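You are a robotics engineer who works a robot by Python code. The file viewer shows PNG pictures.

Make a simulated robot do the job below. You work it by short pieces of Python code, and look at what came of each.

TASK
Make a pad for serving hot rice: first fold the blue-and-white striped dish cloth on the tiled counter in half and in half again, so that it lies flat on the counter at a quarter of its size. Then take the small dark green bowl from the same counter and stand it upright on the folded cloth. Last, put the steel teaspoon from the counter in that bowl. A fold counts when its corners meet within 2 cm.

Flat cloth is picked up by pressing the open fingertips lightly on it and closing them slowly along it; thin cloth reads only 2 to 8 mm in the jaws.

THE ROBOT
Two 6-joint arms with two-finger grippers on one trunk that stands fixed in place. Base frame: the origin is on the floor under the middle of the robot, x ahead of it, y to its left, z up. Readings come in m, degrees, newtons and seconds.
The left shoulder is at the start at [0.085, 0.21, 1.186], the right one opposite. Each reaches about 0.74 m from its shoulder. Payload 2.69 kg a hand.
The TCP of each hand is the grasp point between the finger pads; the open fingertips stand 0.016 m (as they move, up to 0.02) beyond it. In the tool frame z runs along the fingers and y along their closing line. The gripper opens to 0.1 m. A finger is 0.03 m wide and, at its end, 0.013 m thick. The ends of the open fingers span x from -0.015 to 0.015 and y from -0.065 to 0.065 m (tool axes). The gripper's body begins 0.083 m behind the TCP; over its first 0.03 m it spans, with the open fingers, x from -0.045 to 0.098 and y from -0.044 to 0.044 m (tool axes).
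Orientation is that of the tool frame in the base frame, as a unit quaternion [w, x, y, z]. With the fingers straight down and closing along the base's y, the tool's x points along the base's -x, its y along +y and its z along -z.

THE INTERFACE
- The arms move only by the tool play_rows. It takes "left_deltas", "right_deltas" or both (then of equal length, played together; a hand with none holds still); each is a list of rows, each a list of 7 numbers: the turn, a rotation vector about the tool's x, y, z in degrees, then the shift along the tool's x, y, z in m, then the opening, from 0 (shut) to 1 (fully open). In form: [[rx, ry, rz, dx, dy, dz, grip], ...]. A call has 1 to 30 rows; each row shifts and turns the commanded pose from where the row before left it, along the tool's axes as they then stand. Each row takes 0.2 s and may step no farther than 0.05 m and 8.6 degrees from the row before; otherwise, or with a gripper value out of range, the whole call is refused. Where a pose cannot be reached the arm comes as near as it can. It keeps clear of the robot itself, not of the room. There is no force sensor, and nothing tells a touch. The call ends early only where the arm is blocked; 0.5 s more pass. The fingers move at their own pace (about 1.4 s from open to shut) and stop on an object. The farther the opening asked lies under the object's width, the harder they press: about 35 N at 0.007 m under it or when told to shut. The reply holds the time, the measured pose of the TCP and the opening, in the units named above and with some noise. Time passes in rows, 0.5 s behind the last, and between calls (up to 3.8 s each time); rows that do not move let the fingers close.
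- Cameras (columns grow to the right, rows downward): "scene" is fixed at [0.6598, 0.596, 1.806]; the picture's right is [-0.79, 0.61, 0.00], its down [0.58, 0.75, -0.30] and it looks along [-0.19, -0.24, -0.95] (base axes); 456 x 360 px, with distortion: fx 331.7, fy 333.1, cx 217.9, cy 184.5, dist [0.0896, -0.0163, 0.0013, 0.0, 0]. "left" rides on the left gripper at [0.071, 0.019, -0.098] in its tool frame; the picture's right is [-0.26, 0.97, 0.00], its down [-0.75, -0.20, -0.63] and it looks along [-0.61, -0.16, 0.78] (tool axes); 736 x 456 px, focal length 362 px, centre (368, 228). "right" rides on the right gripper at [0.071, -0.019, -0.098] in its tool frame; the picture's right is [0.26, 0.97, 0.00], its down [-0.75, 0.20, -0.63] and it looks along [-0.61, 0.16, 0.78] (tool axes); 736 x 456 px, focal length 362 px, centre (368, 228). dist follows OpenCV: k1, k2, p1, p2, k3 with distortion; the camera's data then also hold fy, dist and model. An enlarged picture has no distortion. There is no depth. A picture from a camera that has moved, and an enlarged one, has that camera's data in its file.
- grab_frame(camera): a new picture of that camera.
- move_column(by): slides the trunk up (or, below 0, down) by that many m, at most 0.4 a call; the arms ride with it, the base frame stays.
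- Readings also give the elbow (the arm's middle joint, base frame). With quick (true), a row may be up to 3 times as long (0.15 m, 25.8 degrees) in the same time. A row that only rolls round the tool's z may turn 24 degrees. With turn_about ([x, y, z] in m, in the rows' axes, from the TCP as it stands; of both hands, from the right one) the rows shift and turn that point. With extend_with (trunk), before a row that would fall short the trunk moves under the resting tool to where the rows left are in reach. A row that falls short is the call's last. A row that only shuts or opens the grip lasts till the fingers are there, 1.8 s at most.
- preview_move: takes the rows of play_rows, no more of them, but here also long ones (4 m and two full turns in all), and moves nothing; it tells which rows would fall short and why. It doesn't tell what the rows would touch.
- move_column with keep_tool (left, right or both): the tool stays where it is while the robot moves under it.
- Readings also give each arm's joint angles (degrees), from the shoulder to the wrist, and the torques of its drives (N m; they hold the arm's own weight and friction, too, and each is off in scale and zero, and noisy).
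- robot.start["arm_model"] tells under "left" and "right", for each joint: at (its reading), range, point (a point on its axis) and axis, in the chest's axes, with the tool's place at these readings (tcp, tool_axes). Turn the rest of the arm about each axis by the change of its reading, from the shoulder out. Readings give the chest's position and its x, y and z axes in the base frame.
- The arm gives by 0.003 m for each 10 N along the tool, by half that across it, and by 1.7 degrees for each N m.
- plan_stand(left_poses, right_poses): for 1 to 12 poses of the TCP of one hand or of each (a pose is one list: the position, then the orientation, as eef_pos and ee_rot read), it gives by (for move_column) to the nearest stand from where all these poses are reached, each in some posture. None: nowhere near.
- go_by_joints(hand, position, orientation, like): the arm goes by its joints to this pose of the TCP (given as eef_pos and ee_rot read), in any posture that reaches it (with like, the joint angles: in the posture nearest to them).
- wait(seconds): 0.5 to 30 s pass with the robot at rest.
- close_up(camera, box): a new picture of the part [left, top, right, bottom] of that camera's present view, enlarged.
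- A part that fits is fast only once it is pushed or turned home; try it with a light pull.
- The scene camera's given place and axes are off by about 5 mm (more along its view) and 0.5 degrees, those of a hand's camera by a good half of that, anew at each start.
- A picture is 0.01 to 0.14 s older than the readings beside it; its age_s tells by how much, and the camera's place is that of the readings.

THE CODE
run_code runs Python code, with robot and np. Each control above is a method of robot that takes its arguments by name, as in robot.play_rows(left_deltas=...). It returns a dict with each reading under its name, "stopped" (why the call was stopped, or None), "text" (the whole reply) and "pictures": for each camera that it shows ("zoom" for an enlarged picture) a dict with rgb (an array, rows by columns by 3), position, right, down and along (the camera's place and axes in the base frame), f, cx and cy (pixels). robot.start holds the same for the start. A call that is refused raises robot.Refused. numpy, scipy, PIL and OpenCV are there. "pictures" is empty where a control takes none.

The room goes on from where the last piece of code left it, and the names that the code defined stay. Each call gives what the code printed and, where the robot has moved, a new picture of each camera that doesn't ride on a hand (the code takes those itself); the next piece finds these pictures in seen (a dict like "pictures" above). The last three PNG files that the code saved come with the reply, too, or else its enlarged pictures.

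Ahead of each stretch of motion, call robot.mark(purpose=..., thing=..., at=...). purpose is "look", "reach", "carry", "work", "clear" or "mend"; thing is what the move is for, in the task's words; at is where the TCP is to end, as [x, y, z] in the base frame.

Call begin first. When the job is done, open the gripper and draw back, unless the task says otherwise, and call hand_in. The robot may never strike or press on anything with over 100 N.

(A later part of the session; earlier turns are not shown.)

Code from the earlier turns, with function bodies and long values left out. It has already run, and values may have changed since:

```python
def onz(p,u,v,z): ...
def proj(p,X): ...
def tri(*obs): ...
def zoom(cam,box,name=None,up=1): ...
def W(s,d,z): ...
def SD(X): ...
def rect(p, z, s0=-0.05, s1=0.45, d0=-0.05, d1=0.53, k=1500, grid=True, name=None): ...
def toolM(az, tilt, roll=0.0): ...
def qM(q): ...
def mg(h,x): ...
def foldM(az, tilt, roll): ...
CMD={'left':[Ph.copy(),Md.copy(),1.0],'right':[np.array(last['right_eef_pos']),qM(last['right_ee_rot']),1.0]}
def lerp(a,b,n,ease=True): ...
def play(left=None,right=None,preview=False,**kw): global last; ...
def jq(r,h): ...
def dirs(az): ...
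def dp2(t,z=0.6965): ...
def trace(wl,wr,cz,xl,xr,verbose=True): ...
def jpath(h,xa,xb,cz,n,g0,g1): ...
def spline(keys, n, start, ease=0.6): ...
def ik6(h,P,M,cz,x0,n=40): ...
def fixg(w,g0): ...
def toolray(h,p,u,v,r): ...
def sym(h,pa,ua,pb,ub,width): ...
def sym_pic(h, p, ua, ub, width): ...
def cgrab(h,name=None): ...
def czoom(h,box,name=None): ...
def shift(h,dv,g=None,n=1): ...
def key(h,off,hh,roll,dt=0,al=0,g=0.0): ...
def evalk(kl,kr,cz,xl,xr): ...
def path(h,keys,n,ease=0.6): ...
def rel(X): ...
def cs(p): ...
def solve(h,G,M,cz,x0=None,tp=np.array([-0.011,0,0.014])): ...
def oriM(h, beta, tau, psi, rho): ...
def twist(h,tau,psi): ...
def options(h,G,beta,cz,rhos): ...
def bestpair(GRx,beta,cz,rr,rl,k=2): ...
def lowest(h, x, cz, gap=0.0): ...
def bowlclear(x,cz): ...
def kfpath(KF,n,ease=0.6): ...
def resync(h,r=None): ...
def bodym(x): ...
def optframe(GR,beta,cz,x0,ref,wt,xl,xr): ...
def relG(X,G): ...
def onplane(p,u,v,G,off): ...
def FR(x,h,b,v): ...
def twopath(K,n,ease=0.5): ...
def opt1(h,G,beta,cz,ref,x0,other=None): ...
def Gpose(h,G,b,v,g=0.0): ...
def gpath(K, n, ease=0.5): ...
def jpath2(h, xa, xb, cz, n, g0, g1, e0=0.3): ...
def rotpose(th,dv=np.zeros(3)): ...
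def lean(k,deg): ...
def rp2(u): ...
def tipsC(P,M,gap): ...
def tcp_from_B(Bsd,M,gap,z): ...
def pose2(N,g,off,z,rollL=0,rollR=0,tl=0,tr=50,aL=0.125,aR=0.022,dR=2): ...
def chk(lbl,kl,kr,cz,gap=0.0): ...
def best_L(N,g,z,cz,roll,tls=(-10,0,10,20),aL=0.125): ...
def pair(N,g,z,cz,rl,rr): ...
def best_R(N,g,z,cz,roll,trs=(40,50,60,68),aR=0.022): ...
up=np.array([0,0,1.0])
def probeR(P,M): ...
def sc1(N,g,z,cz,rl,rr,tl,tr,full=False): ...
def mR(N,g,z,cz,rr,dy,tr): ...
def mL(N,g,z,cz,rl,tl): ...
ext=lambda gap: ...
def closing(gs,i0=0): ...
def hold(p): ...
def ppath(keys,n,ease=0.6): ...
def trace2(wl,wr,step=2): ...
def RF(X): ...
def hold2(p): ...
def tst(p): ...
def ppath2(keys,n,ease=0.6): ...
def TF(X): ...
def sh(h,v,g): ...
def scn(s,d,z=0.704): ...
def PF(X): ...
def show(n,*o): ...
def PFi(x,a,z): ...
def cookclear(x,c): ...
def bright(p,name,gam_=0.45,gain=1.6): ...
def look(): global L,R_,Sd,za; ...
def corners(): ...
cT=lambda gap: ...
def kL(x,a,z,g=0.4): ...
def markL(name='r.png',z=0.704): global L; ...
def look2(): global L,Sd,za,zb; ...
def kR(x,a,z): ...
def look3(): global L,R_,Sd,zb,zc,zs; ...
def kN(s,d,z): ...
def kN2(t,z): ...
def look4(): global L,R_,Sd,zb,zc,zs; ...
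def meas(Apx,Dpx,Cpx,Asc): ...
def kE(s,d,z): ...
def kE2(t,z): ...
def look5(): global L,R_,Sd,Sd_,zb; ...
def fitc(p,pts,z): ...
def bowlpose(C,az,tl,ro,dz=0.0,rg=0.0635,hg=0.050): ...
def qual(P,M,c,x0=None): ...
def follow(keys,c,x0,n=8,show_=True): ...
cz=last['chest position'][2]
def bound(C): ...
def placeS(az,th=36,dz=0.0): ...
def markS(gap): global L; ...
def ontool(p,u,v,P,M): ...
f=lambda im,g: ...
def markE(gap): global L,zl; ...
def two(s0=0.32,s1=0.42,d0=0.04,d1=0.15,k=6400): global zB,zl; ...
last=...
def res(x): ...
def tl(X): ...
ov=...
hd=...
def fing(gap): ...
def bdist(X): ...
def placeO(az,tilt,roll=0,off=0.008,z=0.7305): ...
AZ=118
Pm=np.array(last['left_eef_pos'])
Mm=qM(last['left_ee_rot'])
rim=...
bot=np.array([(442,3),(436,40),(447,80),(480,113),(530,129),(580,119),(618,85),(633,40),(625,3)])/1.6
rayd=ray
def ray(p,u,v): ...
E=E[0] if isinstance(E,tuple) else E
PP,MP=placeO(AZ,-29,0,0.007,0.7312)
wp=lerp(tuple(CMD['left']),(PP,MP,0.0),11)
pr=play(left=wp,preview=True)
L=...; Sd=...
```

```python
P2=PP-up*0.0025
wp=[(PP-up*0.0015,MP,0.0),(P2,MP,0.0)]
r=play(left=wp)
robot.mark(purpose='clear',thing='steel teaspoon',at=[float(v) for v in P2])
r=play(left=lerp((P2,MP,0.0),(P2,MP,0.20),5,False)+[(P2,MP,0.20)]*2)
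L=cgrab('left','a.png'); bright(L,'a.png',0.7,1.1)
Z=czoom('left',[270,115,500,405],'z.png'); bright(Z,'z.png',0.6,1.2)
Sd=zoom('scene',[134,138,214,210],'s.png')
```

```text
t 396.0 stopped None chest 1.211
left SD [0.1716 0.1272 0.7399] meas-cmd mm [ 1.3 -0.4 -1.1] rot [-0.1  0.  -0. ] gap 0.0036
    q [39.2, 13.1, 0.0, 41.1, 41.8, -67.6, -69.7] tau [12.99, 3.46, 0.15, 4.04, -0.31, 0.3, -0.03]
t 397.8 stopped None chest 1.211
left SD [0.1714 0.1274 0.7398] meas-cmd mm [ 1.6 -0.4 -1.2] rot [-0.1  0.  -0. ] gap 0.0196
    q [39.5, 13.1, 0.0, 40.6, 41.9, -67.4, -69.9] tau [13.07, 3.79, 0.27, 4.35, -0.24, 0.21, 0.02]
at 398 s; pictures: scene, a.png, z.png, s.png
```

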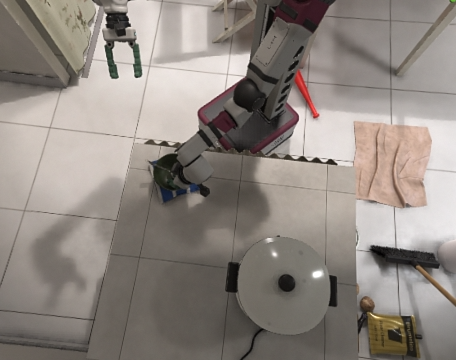

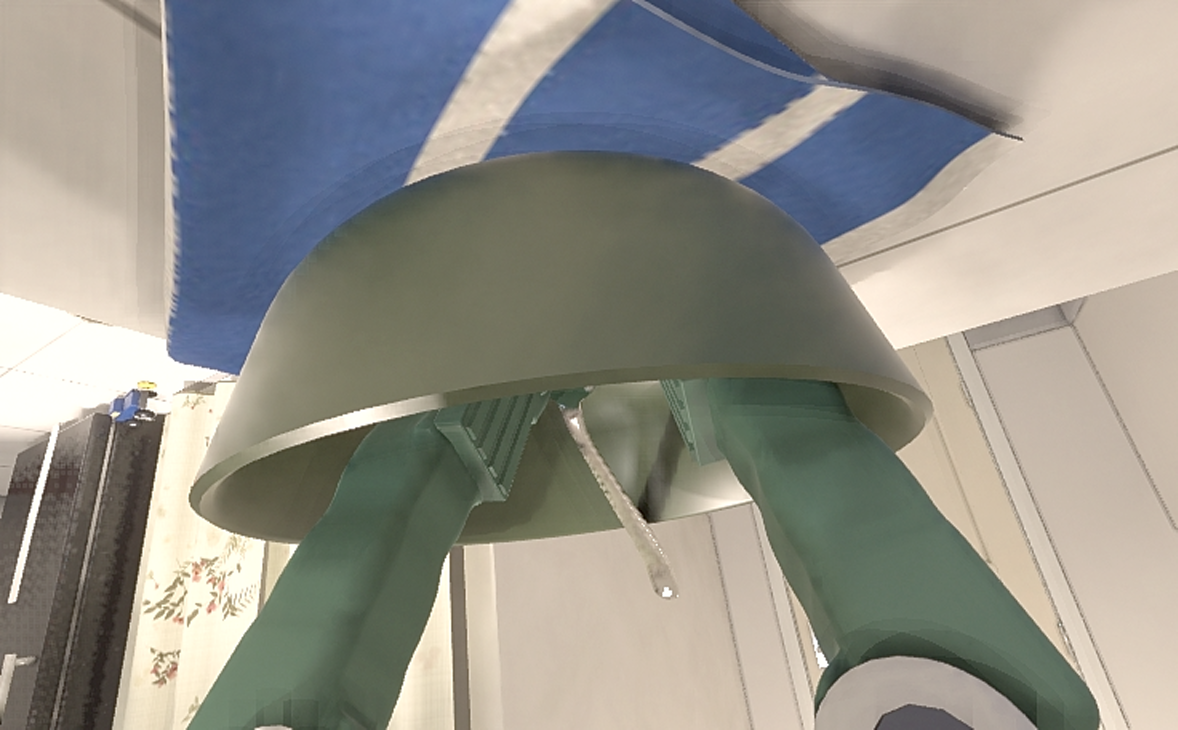

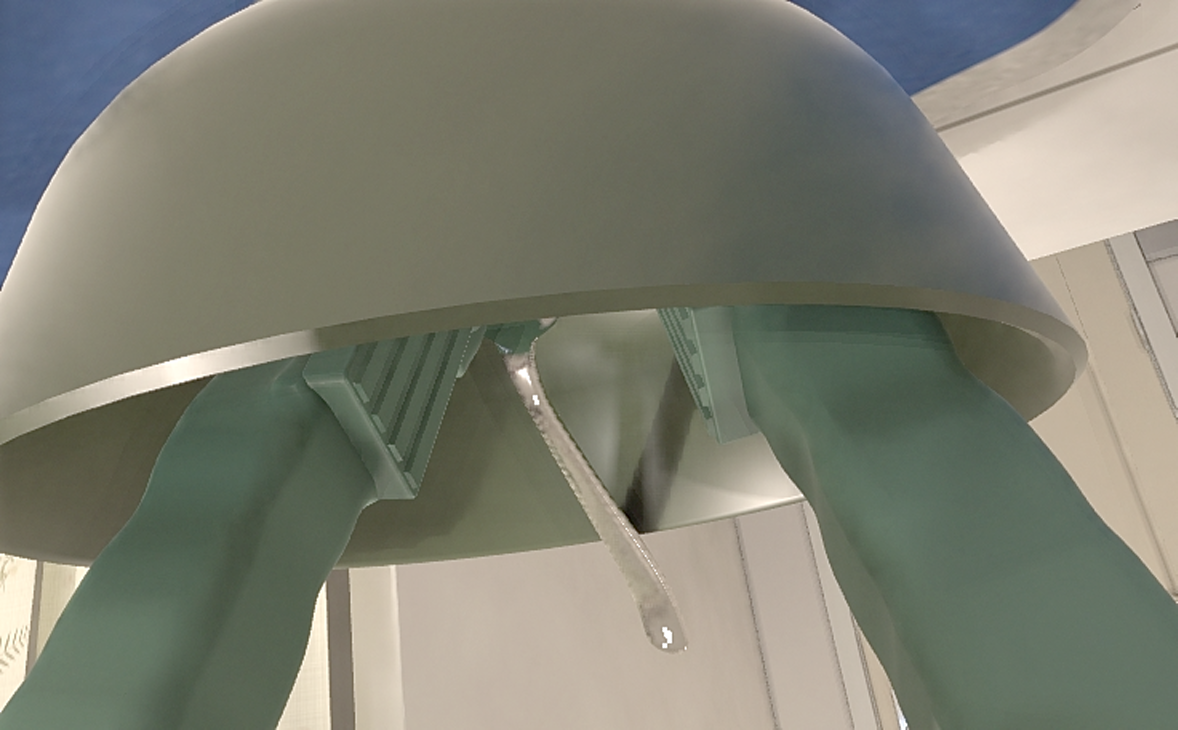

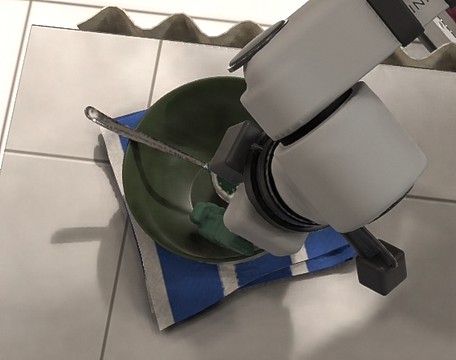

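```python
a,_=dirs(AZ)
kA=(P2+up*0.035+a*0.003,MP,0.20); kB=(P2+up*0.075+a*0.014,MP,0.20)
kC=(W(0.33,0.075,0.875),toolM(105,2),1.0)
wp=spline([kA,kB,kC],20,CMD['left'])
x=jq(last,'left'); mm=[]
for k in wp:
    x,e,ps=ik6('left',k[0],k[1],cz,x,60)
    print(SD(k[0]),round(k[2],2),x.round(0),round(e,4),round(float(bodym(x)),1),round(float(cookclear(x,cz)),3),round(1000*min(bdist(k[0]+k[1]@p) for p in fing(0.1*k[2]))))
pr=play(left=wp,preview=True)
```

```text
[0.1729 0.1267 0.747 ] 0.2 [ 38.  13.  45.  41. -70. -68.] 0.0 25.3 0.196 7
[0.1734 0.1268 0.7548] 0.2 [ 37.  14.  49.  41. -72. -66.] 0.0 25.2 0.196 8
[0.1743 0.1271 0.7644] 0.2 [ 36.  14.  53.  40. -75. -64.] 0.0 25.2 0.195 10
[0.1756 0.1275 0.7753] 0.2 [ 35.  14.  57.  40. -77. -63.] 0.0 25.3 0.194 18
[0.1776 0.1282 0.7883] 0.2 [ 34.  15.  62.  40. -80. -60.] 0.0 25.7 0.193 22
[0.1811 0.1294 0.8027] 0.2 [ 33.  16.  66.  41. -83. -58.] 0.0 26.4 0.19 29
[0.1855 0.1306 0.8148] 0.2 [ 32.  17.  70.  42. -86. -57.] 0.0 27.2 0.187 36
[0.1911 0.131  0.8234] 0.21 [ 31.  18.  73.  42. -88. -55.] 0.0 27.8 0.185 40
[0.1984 0.1302 0.8319] 0.23 [ 30.  19.  77.  42. -90. -54.] 0.0 28.3 0.183 45
[0.2075 0.1281 0.84  ] 0.27 [ 29.  19.  80.  42. -94. -53.] 0.0 28.6 0.182 50
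[0.2183 0.1248 0.8476] 0.32 [ 28.  20.  84.  41. -97. -52.] 0.0 28.8 0.179 57
[0.2305 0.1204 0.8544] 0.38 [  27.   20.   89.   40. -101.  -51.] 0.0 28.7 0.176 65
[0.2438 0.115  0.8603] 0.46 [  26.   20.   92.   38. -106.  -51.] 0.0 28.3 0.174 74
[0.2578 0.109  0.8651] 0.55 [  25.   19.   96.   36. -110.  -52.] 0.0 27.6 0.174 82
[0.2721 0.1026 0.8689] 0.63 [  24.   19.  100.   33. -114.  -53.] 0.0 26.6 0.174 88
[0.2863 0.096  0.8716] 0.72 [  23.   18.  103.   29. -118.  -54.] 0.0 25.2 0.175 92
[0.2997 0.0897 0.8734] 0.81 [  22.   16.  105.   26. -122.  -57.] 0.0 23.6 0.178 97
[0.3118 0.0839 0.8744] 0.88 [  21.   15.  107.   21. -125.  -59.] 0.0 22.0 0.181 101
[0.3221 0.0789 0.8749] 0.95 [  20.   14.  109.   17. -127.  -62.] 0.0 20.4 0.183 105
[0.33  0.075 0.875] 1.0 [  19.   13.  110.   14. -128.  -65.] 0.0 19.0 0.186 108
left hand would fall short: row 16, 17, 18, 19, 20 (row 16: joint 5 at its end (1 is at the shoulder); short by 0.012 m and 3.0 degrees; the last pose is in reach with the trunk moved by 0.05 m; with extend_with the robot looks for a place from which the rows are in reach)
at 398 s; pictures: scene
```

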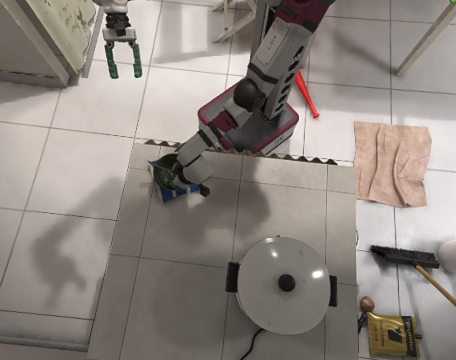

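```python
kC=(W(0.33,0.085,0.855),foldM(110,-8,-22),1.0)
wp=spline([kA,kB,kC],20,CMD['left'])
x=jq(last,'left'); mm=[]
for k in wp:
    x,e,ps=ik6('left',k[0],k[1],cz,x,60)
    mm.append([e,x[4],float(bodym(x)),float(cookclear(x,cz)),min(bdist(k[0]+k[1]@p) for p in fing(0.1*k[2]))])
mm=np.array(mm); print(mm[:,0].max(),mm.min(0)[1:],x.round(0))
pr=play(left=wp,preview=True)
if 'every row' in pr['text'] and mm[:,1].min()>-112 and mm[:,2].min()>0 and mm[:,4].min()>0.004:
    robot.mark(purpose='clear',thing='steel teaspoon',at=[float(v) for v in kC[0]])
    r=play(left=wp)
    Sd=zoom('scene',[134,138,214,210],'s.png'); rect(cs(Sd),0.707,0.02,0.30,-0.01,0.24,3400,name='c.png')
    L=cgrab('left','a.png')
```

```text
2.9977993218762097e-06 [-100.9359   13.9437    0.174     0.007 ] [   3.   12.  121.   12. -100.  -64.]
every row is in reach
t 402.2 stopped None chest 1.211
left SD [0.3281 0.0858 0.855 ] meas-cmd mm [ 1.9 -0.7  0. ] rot [ 0.  -0.1  0.1] gap 0.1
    q [3.7, 12.0, 0.0, 120.8, 11.3, -100.4, -64.4] tau [6.96, 2.02, 0.25, 4.02, -0.76, 0.35, -0.02]
at 402 s; pictures: scene, s.png, c.png, a.png
```

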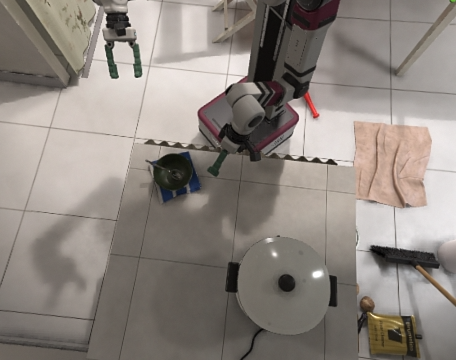

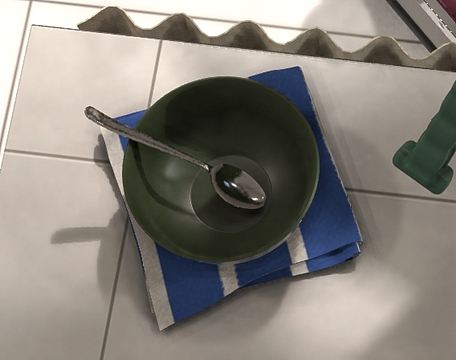

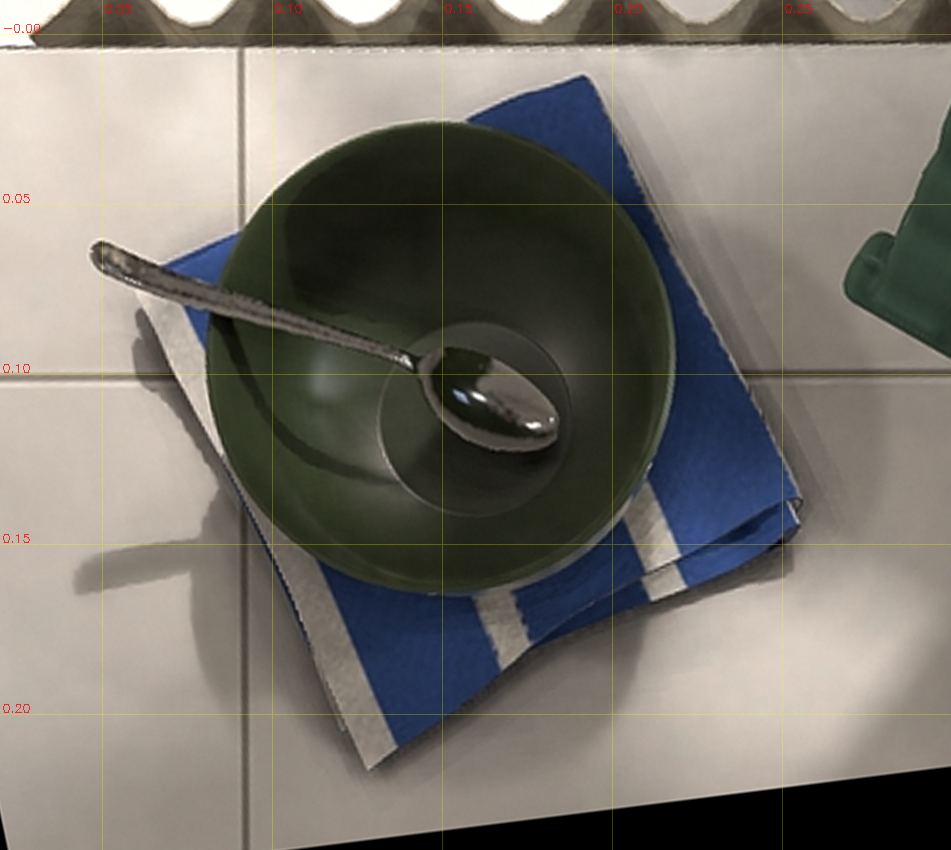

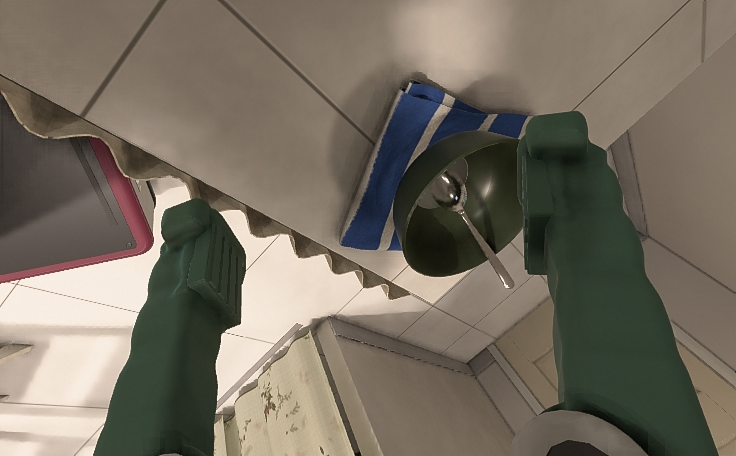

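```python
Z=czoom('left',[325,60,545,300],'z.png'); bright(Z,'z.png',0.75,1.1)
Z3=czoom('left',[375,62,475,135],'z3.png'); bright(Z3,'z3.png',0.75,1.1)
S2=zoom('scene',[150,165,210,210],'s2.png')
```

```text
at 402 s; pictures: z.png, z3.png, s2.png
```

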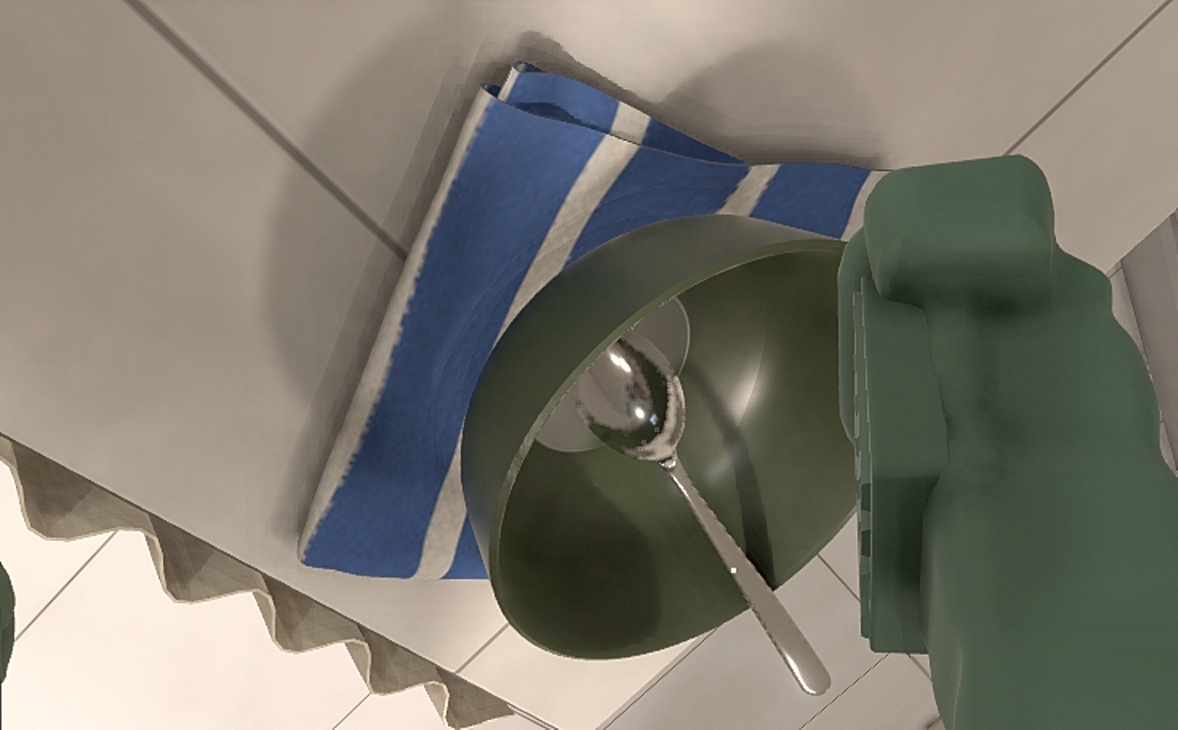

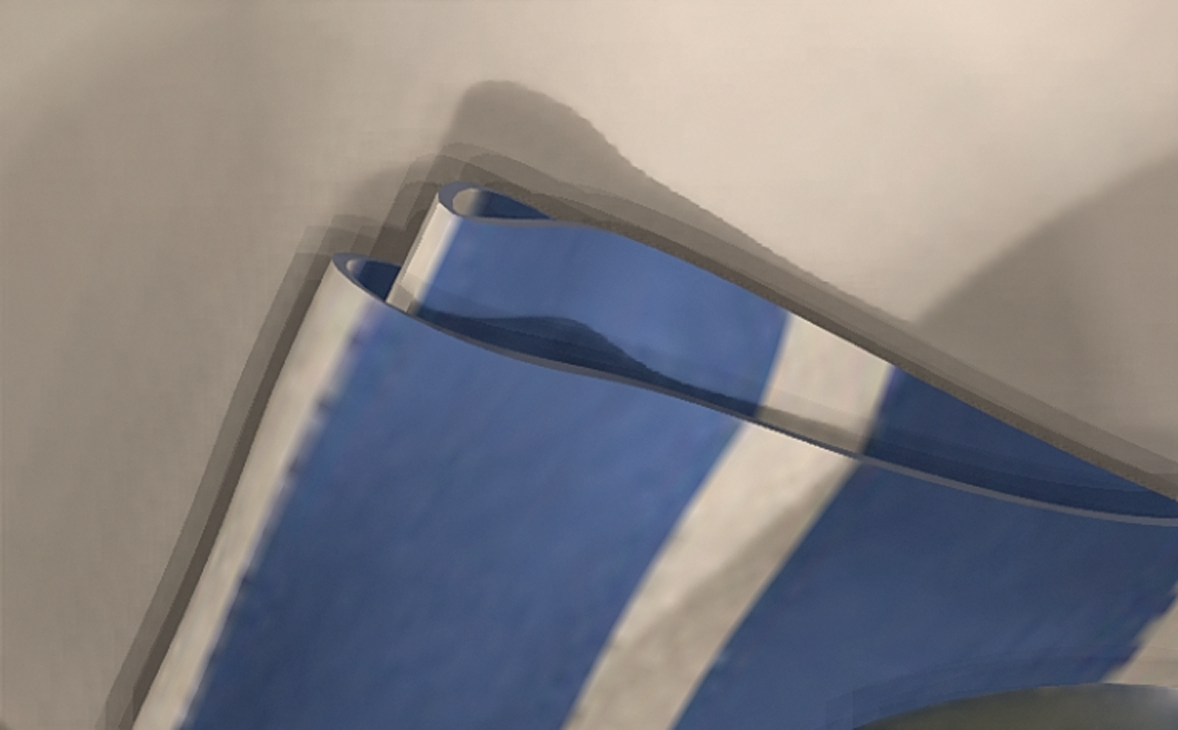

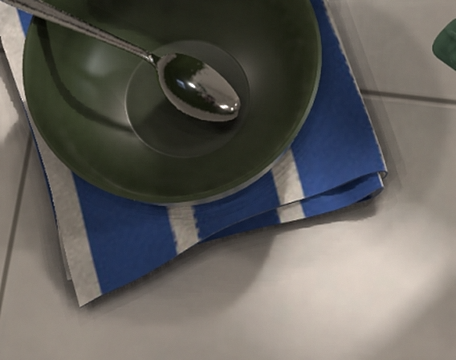

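```python
S3=zoom('scene',[190,177,206,190],'s3.png'); bright(S3,'s3.png',0.7,1.15)
S4=zoom('scene',[153,192,173,208],'s4.png'); bright(S4,'s4.png',0.7,1.15)
for z in (0.705,0.712,0.72):
    print(z,SD(onz(Z3,335/1.6,258/1.6,z)),SD(onz(Z3,443/1.6,190/1.6,z)))
print(S3['rgb'].shape)
```

```text
0.705 [0.2576 0.1427 0.705 ] [0.2548 0.1514 0.705 ]
0.712 [0.2622 0.1417 0.712 ] [0.2595 0.1502 0.712 ]
0.72 [0.2675 0.1406 0.72  ] [0.2648 0.1488 0.72  ]
(360, 456, 3)
at 402 s; pictures: s3.png, s4.png
```

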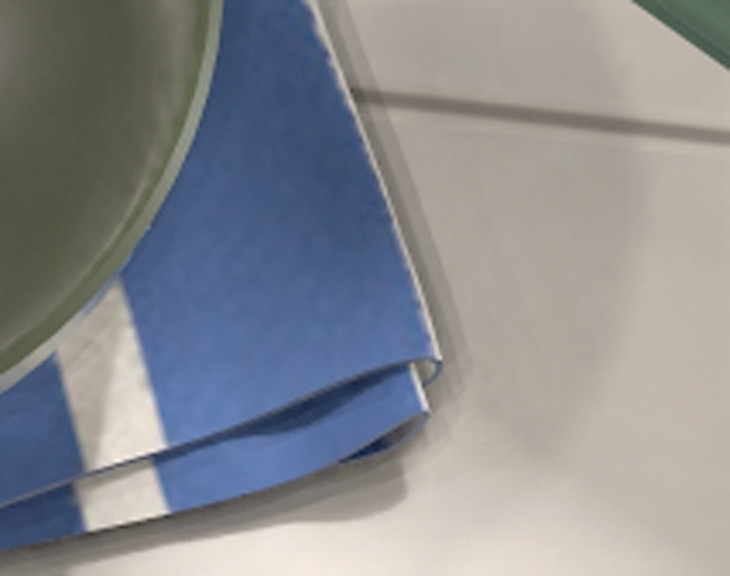

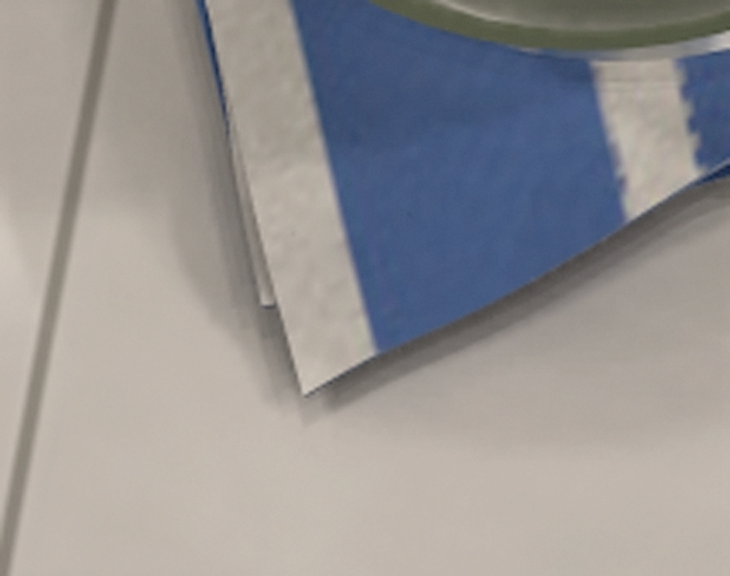

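Request:
hand_in()

```text
Handed in.
```

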